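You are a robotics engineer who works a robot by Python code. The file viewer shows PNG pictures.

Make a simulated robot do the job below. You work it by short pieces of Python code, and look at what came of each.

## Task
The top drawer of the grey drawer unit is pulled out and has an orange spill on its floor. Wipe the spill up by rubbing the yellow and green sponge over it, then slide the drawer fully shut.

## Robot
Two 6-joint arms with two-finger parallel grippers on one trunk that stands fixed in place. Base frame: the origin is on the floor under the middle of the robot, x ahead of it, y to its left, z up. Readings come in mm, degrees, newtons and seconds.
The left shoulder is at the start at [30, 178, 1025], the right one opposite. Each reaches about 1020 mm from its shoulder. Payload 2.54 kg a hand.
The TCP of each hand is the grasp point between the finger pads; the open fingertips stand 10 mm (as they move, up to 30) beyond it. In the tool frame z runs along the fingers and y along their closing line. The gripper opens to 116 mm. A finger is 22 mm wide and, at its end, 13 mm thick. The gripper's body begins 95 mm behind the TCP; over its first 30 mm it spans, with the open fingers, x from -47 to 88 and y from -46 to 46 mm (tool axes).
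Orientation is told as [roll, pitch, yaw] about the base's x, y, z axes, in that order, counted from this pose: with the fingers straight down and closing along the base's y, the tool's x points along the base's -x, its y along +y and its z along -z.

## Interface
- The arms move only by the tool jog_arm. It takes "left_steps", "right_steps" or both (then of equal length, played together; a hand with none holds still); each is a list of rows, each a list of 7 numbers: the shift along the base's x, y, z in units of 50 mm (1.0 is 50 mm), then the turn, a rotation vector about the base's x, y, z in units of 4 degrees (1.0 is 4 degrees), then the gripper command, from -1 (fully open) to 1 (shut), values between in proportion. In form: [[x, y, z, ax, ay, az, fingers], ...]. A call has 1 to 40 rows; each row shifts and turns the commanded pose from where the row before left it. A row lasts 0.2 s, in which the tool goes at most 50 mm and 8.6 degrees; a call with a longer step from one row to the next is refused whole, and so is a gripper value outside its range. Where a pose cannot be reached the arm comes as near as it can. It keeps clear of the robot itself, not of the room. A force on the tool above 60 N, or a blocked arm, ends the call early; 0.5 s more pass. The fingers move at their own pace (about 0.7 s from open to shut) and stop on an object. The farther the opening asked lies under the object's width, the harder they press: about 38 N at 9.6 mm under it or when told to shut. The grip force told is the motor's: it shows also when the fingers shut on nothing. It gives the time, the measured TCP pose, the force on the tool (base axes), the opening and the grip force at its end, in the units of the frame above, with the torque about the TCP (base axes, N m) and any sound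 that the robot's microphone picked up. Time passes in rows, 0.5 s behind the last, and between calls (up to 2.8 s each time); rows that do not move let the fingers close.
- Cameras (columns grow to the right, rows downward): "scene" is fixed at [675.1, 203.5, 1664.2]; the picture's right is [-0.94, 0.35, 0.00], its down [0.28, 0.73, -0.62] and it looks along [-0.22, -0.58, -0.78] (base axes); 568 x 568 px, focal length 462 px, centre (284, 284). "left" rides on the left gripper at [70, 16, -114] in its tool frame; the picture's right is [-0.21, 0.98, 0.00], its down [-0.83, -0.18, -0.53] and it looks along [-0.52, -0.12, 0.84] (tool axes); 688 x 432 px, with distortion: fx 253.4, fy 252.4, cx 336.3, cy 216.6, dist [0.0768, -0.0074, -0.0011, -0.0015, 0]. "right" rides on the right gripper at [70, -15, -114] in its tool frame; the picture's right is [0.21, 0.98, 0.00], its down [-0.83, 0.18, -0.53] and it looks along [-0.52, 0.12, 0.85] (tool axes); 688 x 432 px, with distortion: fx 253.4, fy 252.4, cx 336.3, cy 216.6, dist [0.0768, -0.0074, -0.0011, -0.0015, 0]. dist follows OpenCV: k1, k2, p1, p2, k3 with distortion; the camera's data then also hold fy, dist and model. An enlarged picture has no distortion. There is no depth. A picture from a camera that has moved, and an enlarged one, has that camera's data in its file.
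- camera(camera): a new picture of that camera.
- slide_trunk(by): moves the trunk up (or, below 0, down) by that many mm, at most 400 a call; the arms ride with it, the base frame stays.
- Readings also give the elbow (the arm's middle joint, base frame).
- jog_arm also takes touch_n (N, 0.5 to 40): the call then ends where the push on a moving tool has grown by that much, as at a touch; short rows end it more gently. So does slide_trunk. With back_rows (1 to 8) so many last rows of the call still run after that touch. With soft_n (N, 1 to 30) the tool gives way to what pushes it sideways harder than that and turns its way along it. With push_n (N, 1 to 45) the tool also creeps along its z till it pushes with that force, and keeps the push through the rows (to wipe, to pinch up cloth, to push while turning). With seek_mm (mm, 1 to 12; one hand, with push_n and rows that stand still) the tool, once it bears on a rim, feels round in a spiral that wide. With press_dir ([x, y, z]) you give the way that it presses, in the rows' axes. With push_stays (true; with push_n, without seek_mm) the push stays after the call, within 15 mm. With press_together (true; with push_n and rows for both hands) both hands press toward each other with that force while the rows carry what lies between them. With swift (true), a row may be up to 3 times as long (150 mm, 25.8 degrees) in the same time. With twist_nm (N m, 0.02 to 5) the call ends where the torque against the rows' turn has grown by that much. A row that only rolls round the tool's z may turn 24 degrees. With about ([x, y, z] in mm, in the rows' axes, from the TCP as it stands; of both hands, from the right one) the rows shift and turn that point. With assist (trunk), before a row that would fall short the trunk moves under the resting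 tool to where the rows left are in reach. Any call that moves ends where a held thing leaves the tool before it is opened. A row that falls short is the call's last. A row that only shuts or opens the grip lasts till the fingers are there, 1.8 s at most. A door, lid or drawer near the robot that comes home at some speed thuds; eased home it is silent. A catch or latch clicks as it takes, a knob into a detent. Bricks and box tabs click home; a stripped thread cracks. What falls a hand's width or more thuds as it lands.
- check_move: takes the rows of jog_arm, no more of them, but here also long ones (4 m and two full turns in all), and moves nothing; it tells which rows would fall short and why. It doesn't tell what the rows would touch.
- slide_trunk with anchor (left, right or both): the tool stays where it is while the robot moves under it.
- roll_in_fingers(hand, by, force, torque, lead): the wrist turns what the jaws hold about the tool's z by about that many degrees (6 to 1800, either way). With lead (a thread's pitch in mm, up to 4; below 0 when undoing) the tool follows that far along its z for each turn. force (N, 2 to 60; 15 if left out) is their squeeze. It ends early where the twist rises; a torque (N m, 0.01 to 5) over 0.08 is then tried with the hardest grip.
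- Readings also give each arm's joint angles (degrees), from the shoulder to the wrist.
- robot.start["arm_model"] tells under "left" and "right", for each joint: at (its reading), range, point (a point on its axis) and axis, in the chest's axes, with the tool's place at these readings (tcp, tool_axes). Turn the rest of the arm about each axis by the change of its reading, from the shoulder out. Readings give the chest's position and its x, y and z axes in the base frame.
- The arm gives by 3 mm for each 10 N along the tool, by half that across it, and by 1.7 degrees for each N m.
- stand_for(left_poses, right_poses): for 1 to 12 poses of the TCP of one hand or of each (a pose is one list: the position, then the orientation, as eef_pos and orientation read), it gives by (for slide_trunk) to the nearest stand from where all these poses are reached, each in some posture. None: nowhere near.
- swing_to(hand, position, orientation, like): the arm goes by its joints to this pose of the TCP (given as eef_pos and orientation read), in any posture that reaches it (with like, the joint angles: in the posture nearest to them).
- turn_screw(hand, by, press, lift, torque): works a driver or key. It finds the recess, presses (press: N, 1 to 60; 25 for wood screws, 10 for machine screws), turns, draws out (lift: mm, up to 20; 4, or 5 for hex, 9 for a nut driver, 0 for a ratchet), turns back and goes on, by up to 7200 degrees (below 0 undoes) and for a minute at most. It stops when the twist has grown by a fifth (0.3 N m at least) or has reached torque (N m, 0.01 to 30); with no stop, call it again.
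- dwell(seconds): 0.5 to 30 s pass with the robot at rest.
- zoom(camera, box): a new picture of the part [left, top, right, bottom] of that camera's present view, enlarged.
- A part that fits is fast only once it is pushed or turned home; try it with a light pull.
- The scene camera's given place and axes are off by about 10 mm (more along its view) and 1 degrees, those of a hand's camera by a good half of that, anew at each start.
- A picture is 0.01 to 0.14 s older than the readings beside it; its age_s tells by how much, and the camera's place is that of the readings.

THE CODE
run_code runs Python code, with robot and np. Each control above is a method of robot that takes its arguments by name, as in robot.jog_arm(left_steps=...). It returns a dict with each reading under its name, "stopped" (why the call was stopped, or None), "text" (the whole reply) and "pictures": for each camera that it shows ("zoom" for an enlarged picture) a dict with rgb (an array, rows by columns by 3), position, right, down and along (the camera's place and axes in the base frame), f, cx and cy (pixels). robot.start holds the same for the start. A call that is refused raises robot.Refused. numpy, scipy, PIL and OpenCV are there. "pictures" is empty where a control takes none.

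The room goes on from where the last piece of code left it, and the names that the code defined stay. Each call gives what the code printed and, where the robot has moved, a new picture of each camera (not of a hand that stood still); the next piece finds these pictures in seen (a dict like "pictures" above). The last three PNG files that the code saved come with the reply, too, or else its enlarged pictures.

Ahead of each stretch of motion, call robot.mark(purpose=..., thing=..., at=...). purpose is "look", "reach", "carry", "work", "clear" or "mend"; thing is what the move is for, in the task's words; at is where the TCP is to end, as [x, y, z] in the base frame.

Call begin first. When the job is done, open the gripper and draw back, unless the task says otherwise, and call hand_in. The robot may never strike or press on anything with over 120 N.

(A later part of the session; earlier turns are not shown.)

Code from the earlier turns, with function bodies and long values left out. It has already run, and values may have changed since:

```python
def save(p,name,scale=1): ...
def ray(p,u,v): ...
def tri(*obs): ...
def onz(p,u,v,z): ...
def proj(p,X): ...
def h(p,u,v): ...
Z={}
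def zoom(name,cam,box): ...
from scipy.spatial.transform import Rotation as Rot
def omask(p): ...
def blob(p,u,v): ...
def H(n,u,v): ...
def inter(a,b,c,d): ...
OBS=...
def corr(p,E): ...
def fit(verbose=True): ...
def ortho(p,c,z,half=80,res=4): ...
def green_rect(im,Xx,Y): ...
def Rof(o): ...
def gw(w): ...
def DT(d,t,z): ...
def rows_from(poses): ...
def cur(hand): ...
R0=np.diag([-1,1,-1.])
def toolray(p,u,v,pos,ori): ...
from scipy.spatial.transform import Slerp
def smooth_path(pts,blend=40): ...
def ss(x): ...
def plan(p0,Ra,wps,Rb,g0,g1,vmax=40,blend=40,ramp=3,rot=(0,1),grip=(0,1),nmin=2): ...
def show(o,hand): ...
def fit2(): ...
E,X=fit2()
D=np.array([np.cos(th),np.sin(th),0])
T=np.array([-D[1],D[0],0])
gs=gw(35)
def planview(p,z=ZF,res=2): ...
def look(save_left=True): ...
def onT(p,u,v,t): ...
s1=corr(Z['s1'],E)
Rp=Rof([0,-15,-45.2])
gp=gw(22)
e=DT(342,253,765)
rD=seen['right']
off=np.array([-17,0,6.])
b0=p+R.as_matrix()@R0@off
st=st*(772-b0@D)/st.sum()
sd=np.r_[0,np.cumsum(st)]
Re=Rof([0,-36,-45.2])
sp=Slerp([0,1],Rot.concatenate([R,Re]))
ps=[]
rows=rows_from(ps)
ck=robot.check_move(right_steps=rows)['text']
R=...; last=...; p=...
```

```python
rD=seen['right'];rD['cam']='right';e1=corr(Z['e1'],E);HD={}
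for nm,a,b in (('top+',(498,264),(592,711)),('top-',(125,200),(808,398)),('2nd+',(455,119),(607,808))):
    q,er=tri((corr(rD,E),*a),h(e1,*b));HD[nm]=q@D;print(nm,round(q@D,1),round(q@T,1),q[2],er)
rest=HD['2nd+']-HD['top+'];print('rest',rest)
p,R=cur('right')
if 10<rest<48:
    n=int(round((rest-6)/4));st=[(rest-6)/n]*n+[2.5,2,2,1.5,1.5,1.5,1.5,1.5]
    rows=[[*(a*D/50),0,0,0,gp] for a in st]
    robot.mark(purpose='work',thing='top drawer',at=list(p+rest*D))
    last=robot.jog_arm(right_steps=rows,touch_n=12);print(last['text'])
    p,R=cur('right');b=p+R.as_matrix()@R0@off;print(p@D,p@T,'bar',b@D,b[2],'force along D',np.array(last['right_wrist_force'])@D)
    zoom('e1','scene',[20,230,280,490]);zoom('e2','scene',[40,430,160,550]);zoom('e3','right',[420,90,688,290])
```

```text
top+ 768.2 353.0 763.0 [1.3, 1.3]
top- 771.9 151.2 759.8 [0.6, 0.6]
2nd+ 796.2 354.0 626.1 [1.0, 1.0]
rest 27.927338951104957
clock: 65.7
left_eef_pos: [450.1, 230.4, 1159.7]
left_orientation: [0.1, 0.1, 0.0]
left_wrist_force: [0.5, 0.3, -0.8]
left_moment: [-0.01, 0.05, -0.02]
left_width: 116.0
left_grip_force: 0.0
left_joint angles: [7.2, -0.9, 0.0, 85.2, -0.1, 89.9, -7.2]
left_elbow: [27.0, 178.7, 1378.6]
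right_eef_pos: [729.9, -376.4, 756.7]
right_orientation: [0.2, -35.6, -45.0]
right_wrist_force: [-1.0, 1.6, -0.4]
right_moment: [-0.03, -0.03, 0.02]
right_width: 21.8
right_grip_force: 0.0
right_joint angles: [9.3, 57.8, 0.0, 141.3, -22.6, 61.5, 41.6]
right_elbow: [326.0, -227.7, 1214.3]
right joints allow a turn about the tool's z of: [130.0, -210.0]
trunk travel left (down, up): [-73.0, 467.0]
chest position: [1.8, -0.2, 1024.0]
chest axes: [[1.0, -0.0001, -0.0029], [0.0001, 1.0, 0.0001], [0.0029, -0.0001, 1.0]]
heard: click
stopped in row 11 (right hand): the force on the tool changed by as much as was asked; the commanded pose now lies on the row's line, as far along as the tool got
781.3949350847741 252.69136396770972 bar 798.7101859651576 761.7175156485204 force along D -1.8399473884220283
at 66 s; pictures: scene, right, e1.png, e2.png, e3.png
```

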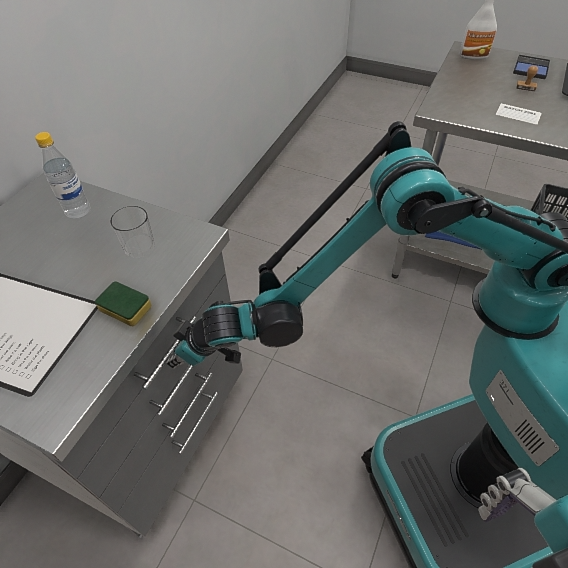

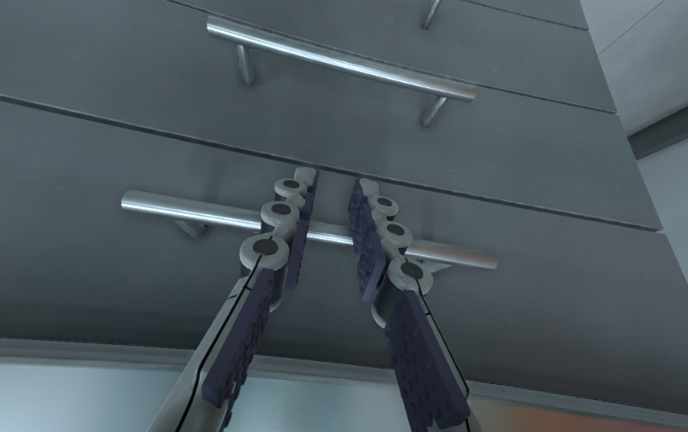

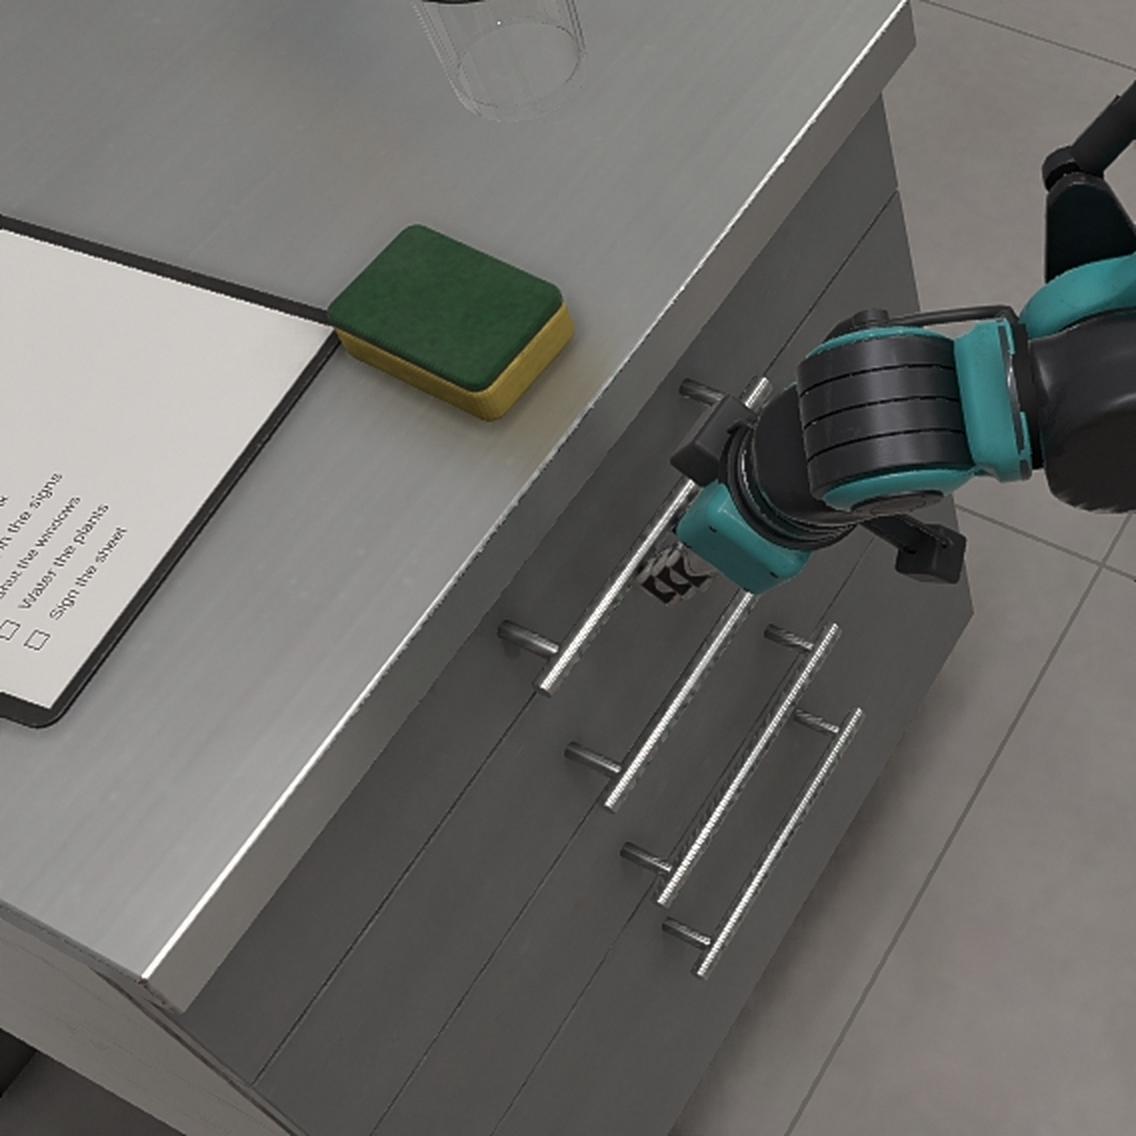

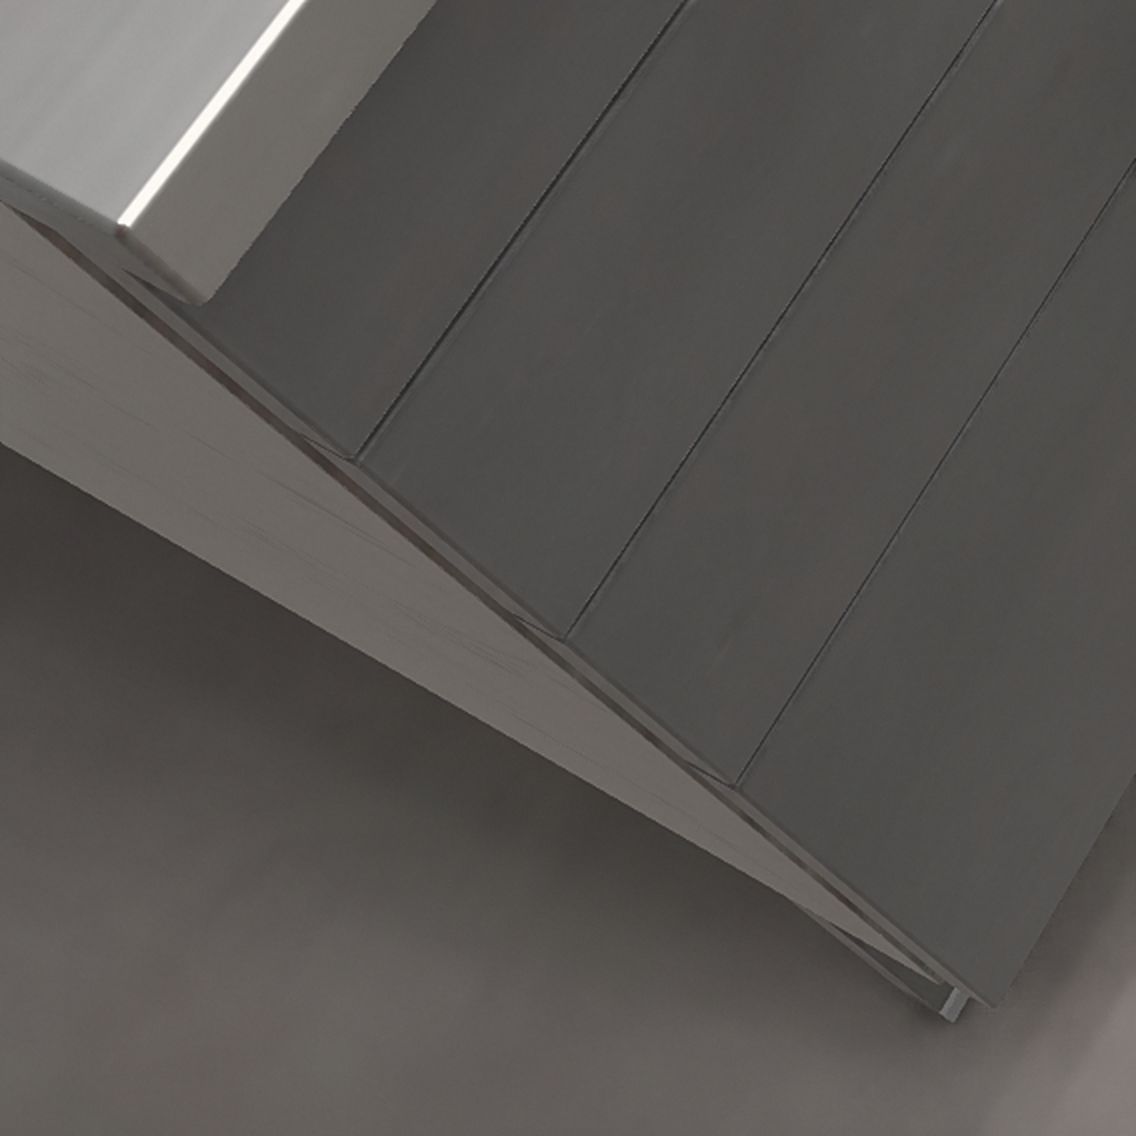

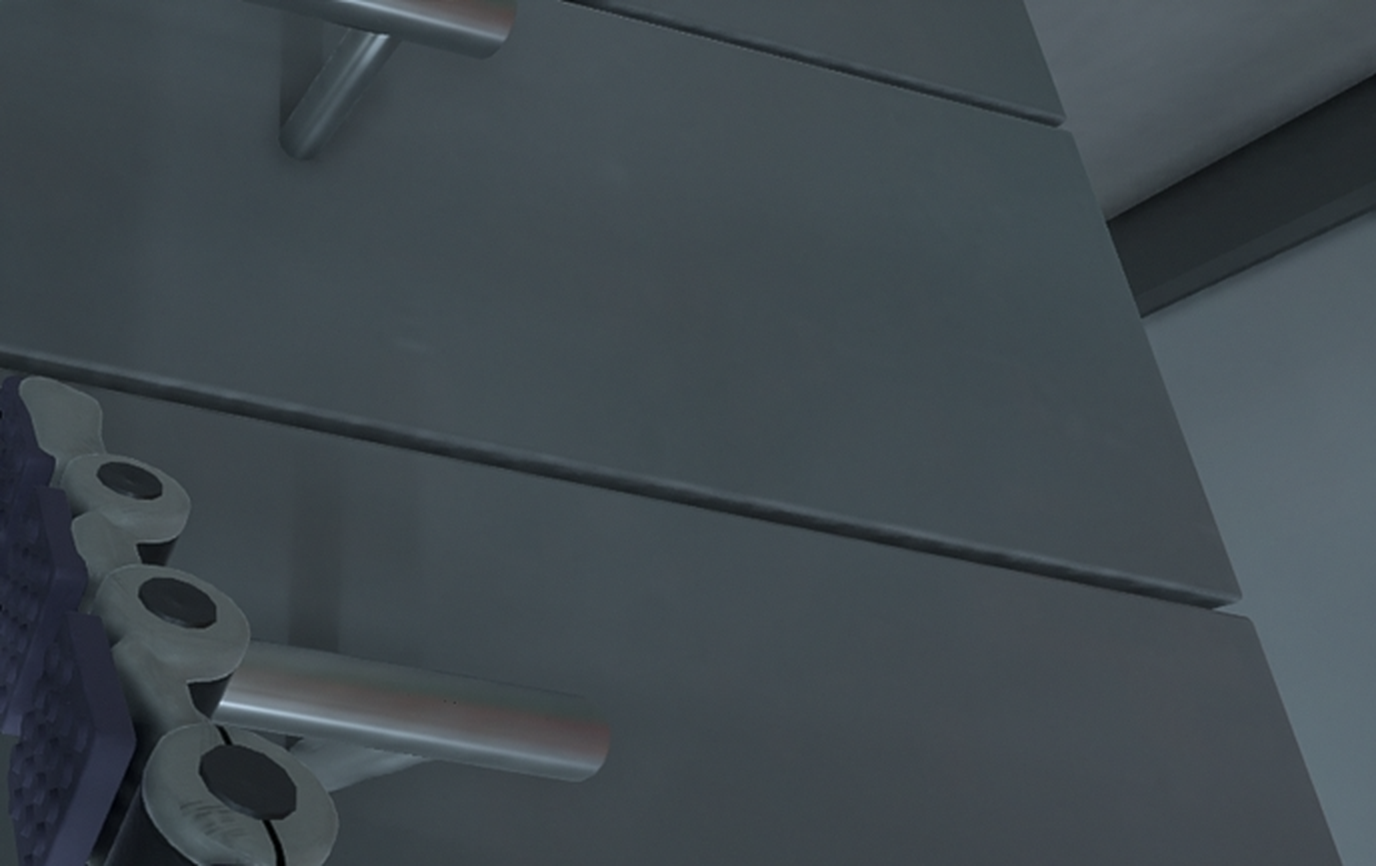

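```python
p,R=cur('right');e=p-130*D+[0,0,110]
rows=rows_from(plan(p,R,[p-45*D+[0,0,10],e],R,gp,-1,vmax=36,blend=25,ramp=2,grip=(.15,.9)))
ck=robot.check_move(right_steps=rows)['text'];print(len(rows),ck)
if 'every row' in ck:
    robot.mark(purpose='clear',thing='top drawer',at=list(e))
    last=robot.jog_arm(right_steps=rows);show(last,'right');print([x for x in last['text'].split('\n') if 'heard' in x])
    zoom('e1','scene',[20,230,280,490]);zoom('e2','scene',[40,430,160,550]);zoom('e3','scene',[0,120,240,360])
```

```text
7 every row is in reach
stopped: None
  clock 67.6
  right_eef_pos [637.9, -284.9, 869.0]
  right_orientation [0.2, -35.7, -45.3]
  right_wrist_force [0.6, -0.4, 0.9]
  right_moment [-0.04, -0.01, 0.01]
  right_width 115.9
  right_grip_force 0.0
  right_joint angles [0.7, 33.4, 0.0, 140.2, -26.7, 65.2, 50.6]
  right_elbow [226.8, -181.4, 1321.1]
  right joints allow a turn about the tool's z of [120.0, -220.0]
  chest position [3.5, 0.5, 1023.8]
[]
at 68 s; pictures: scene, right, e1.png, e2.png, e3.png
```

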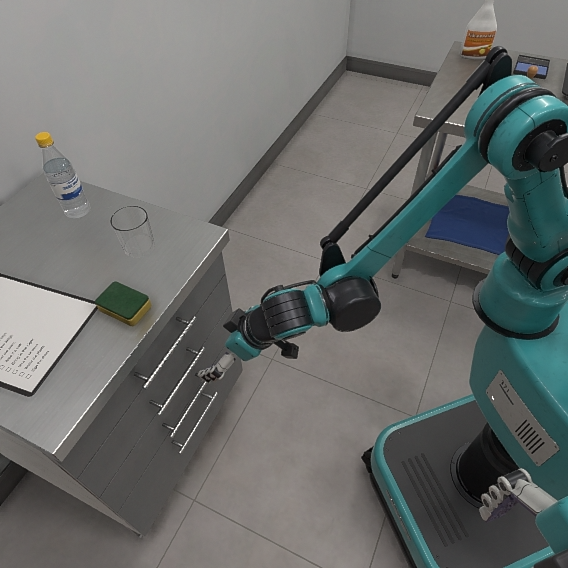

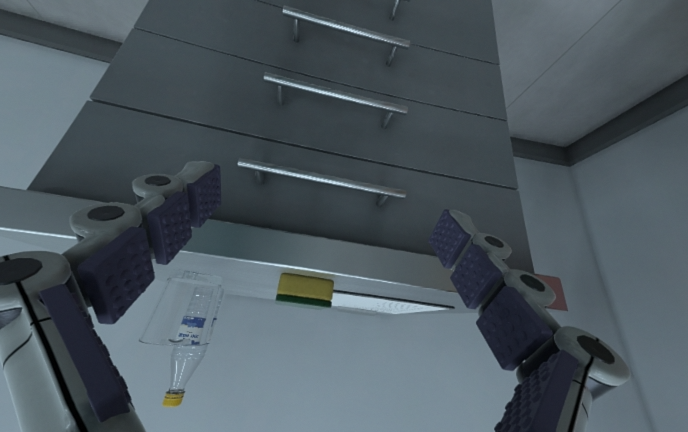

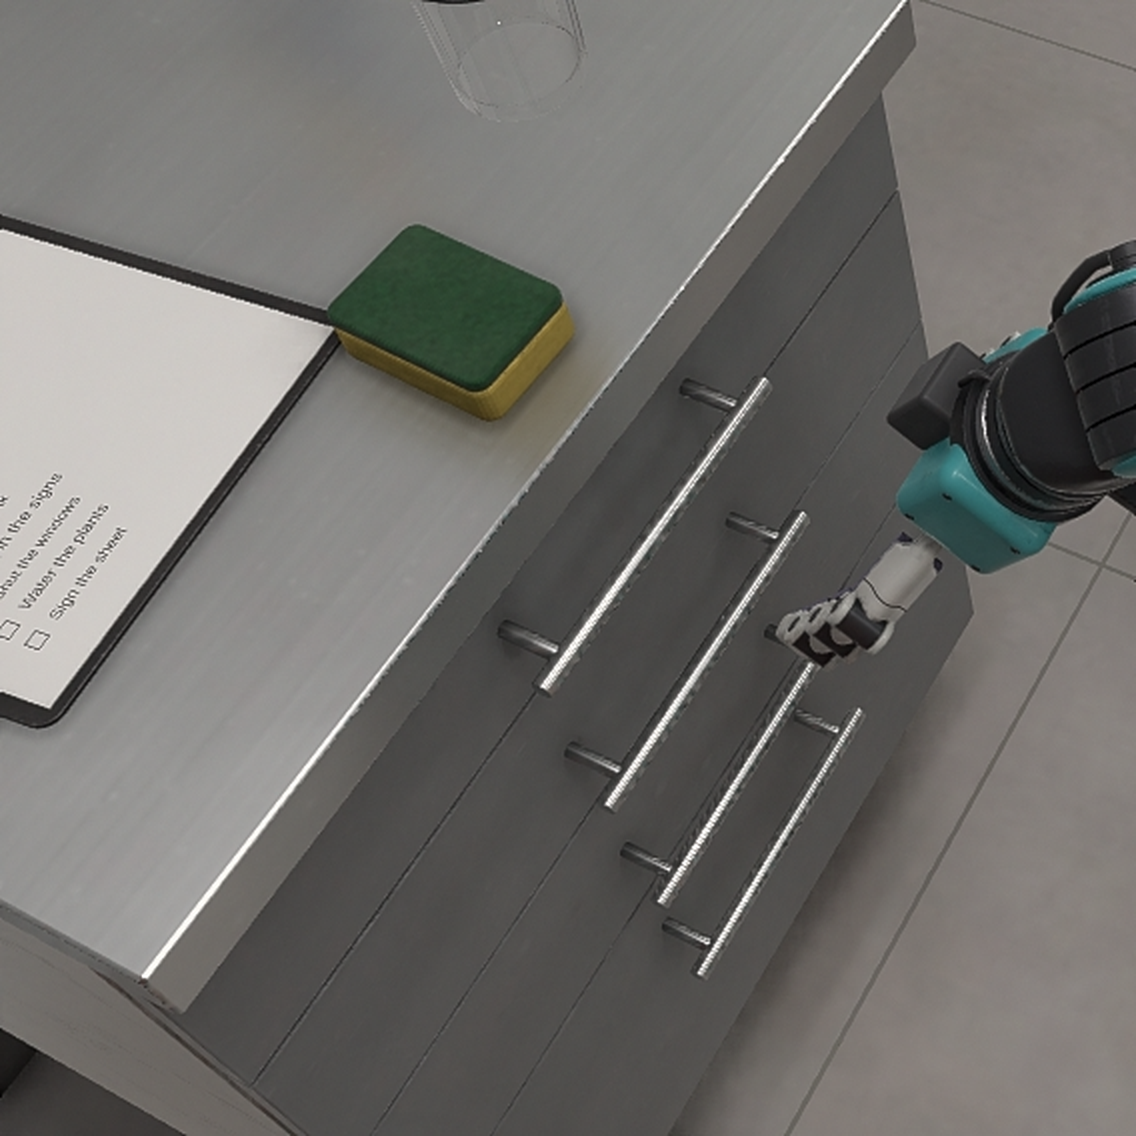

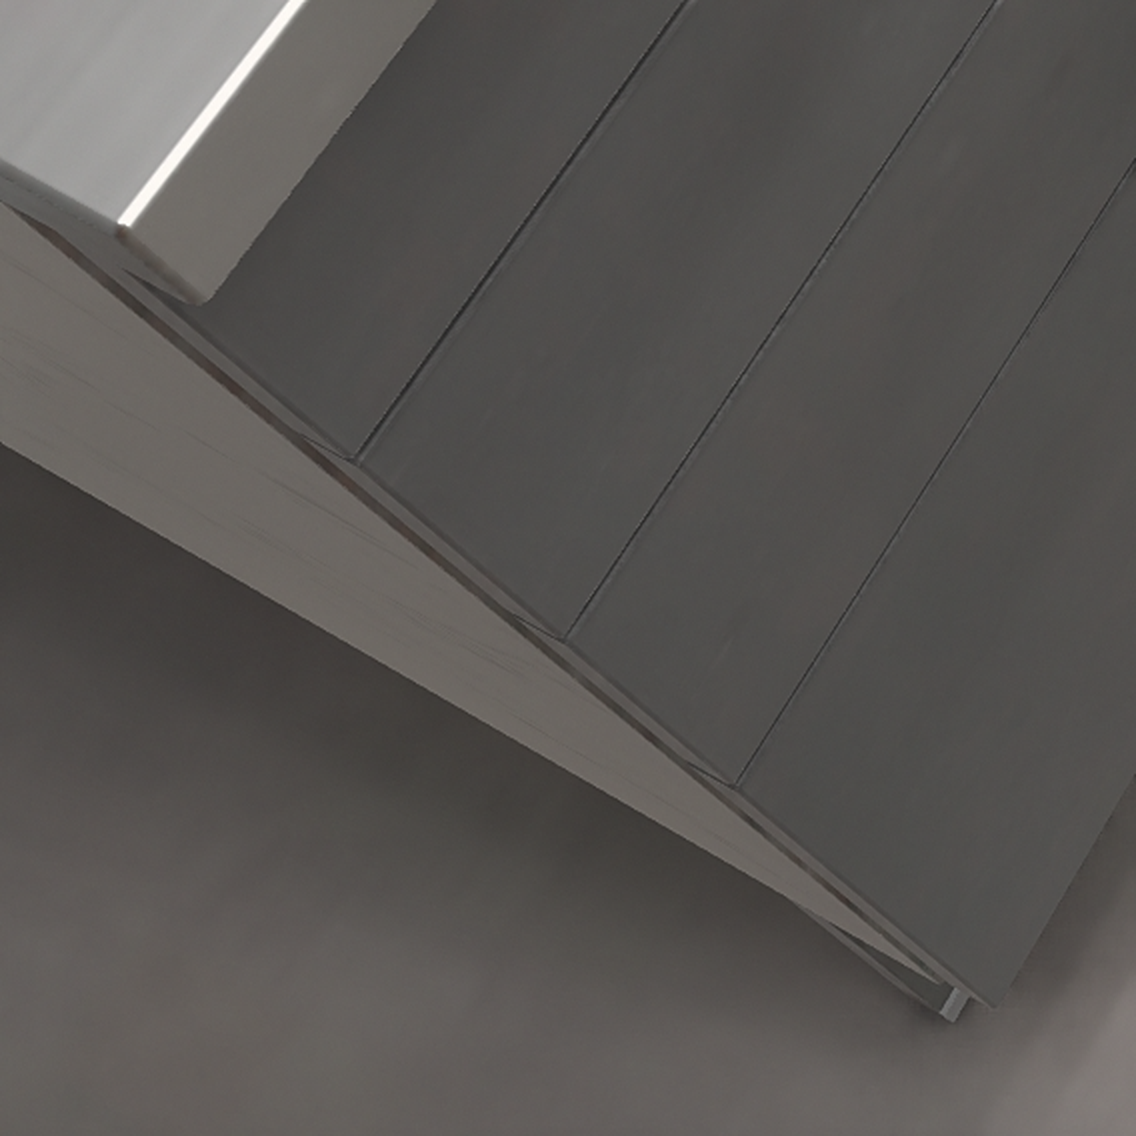

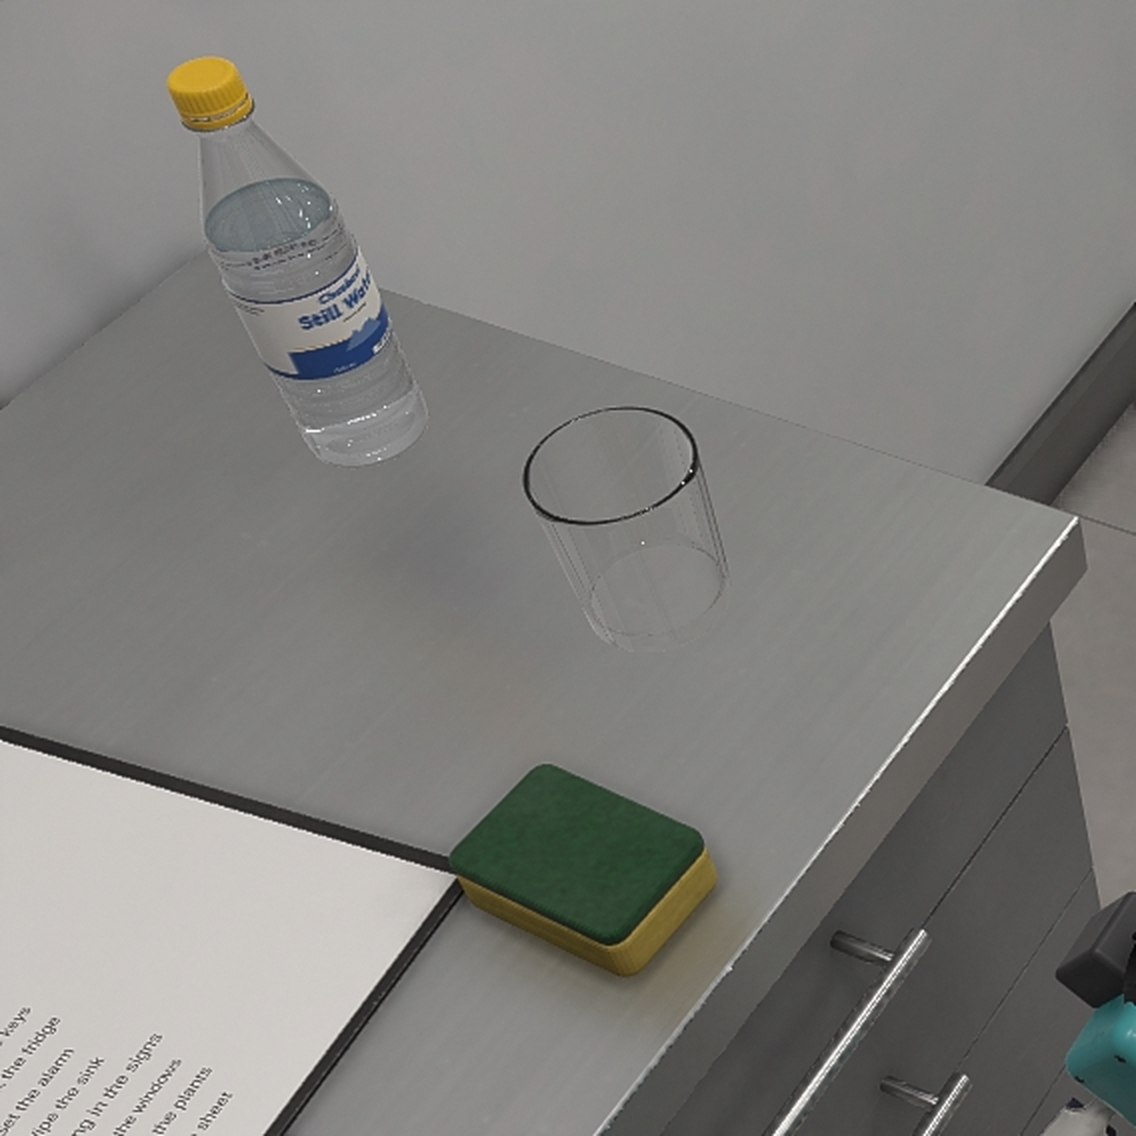

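Request:
hand_in()

```text
Handed in.
```

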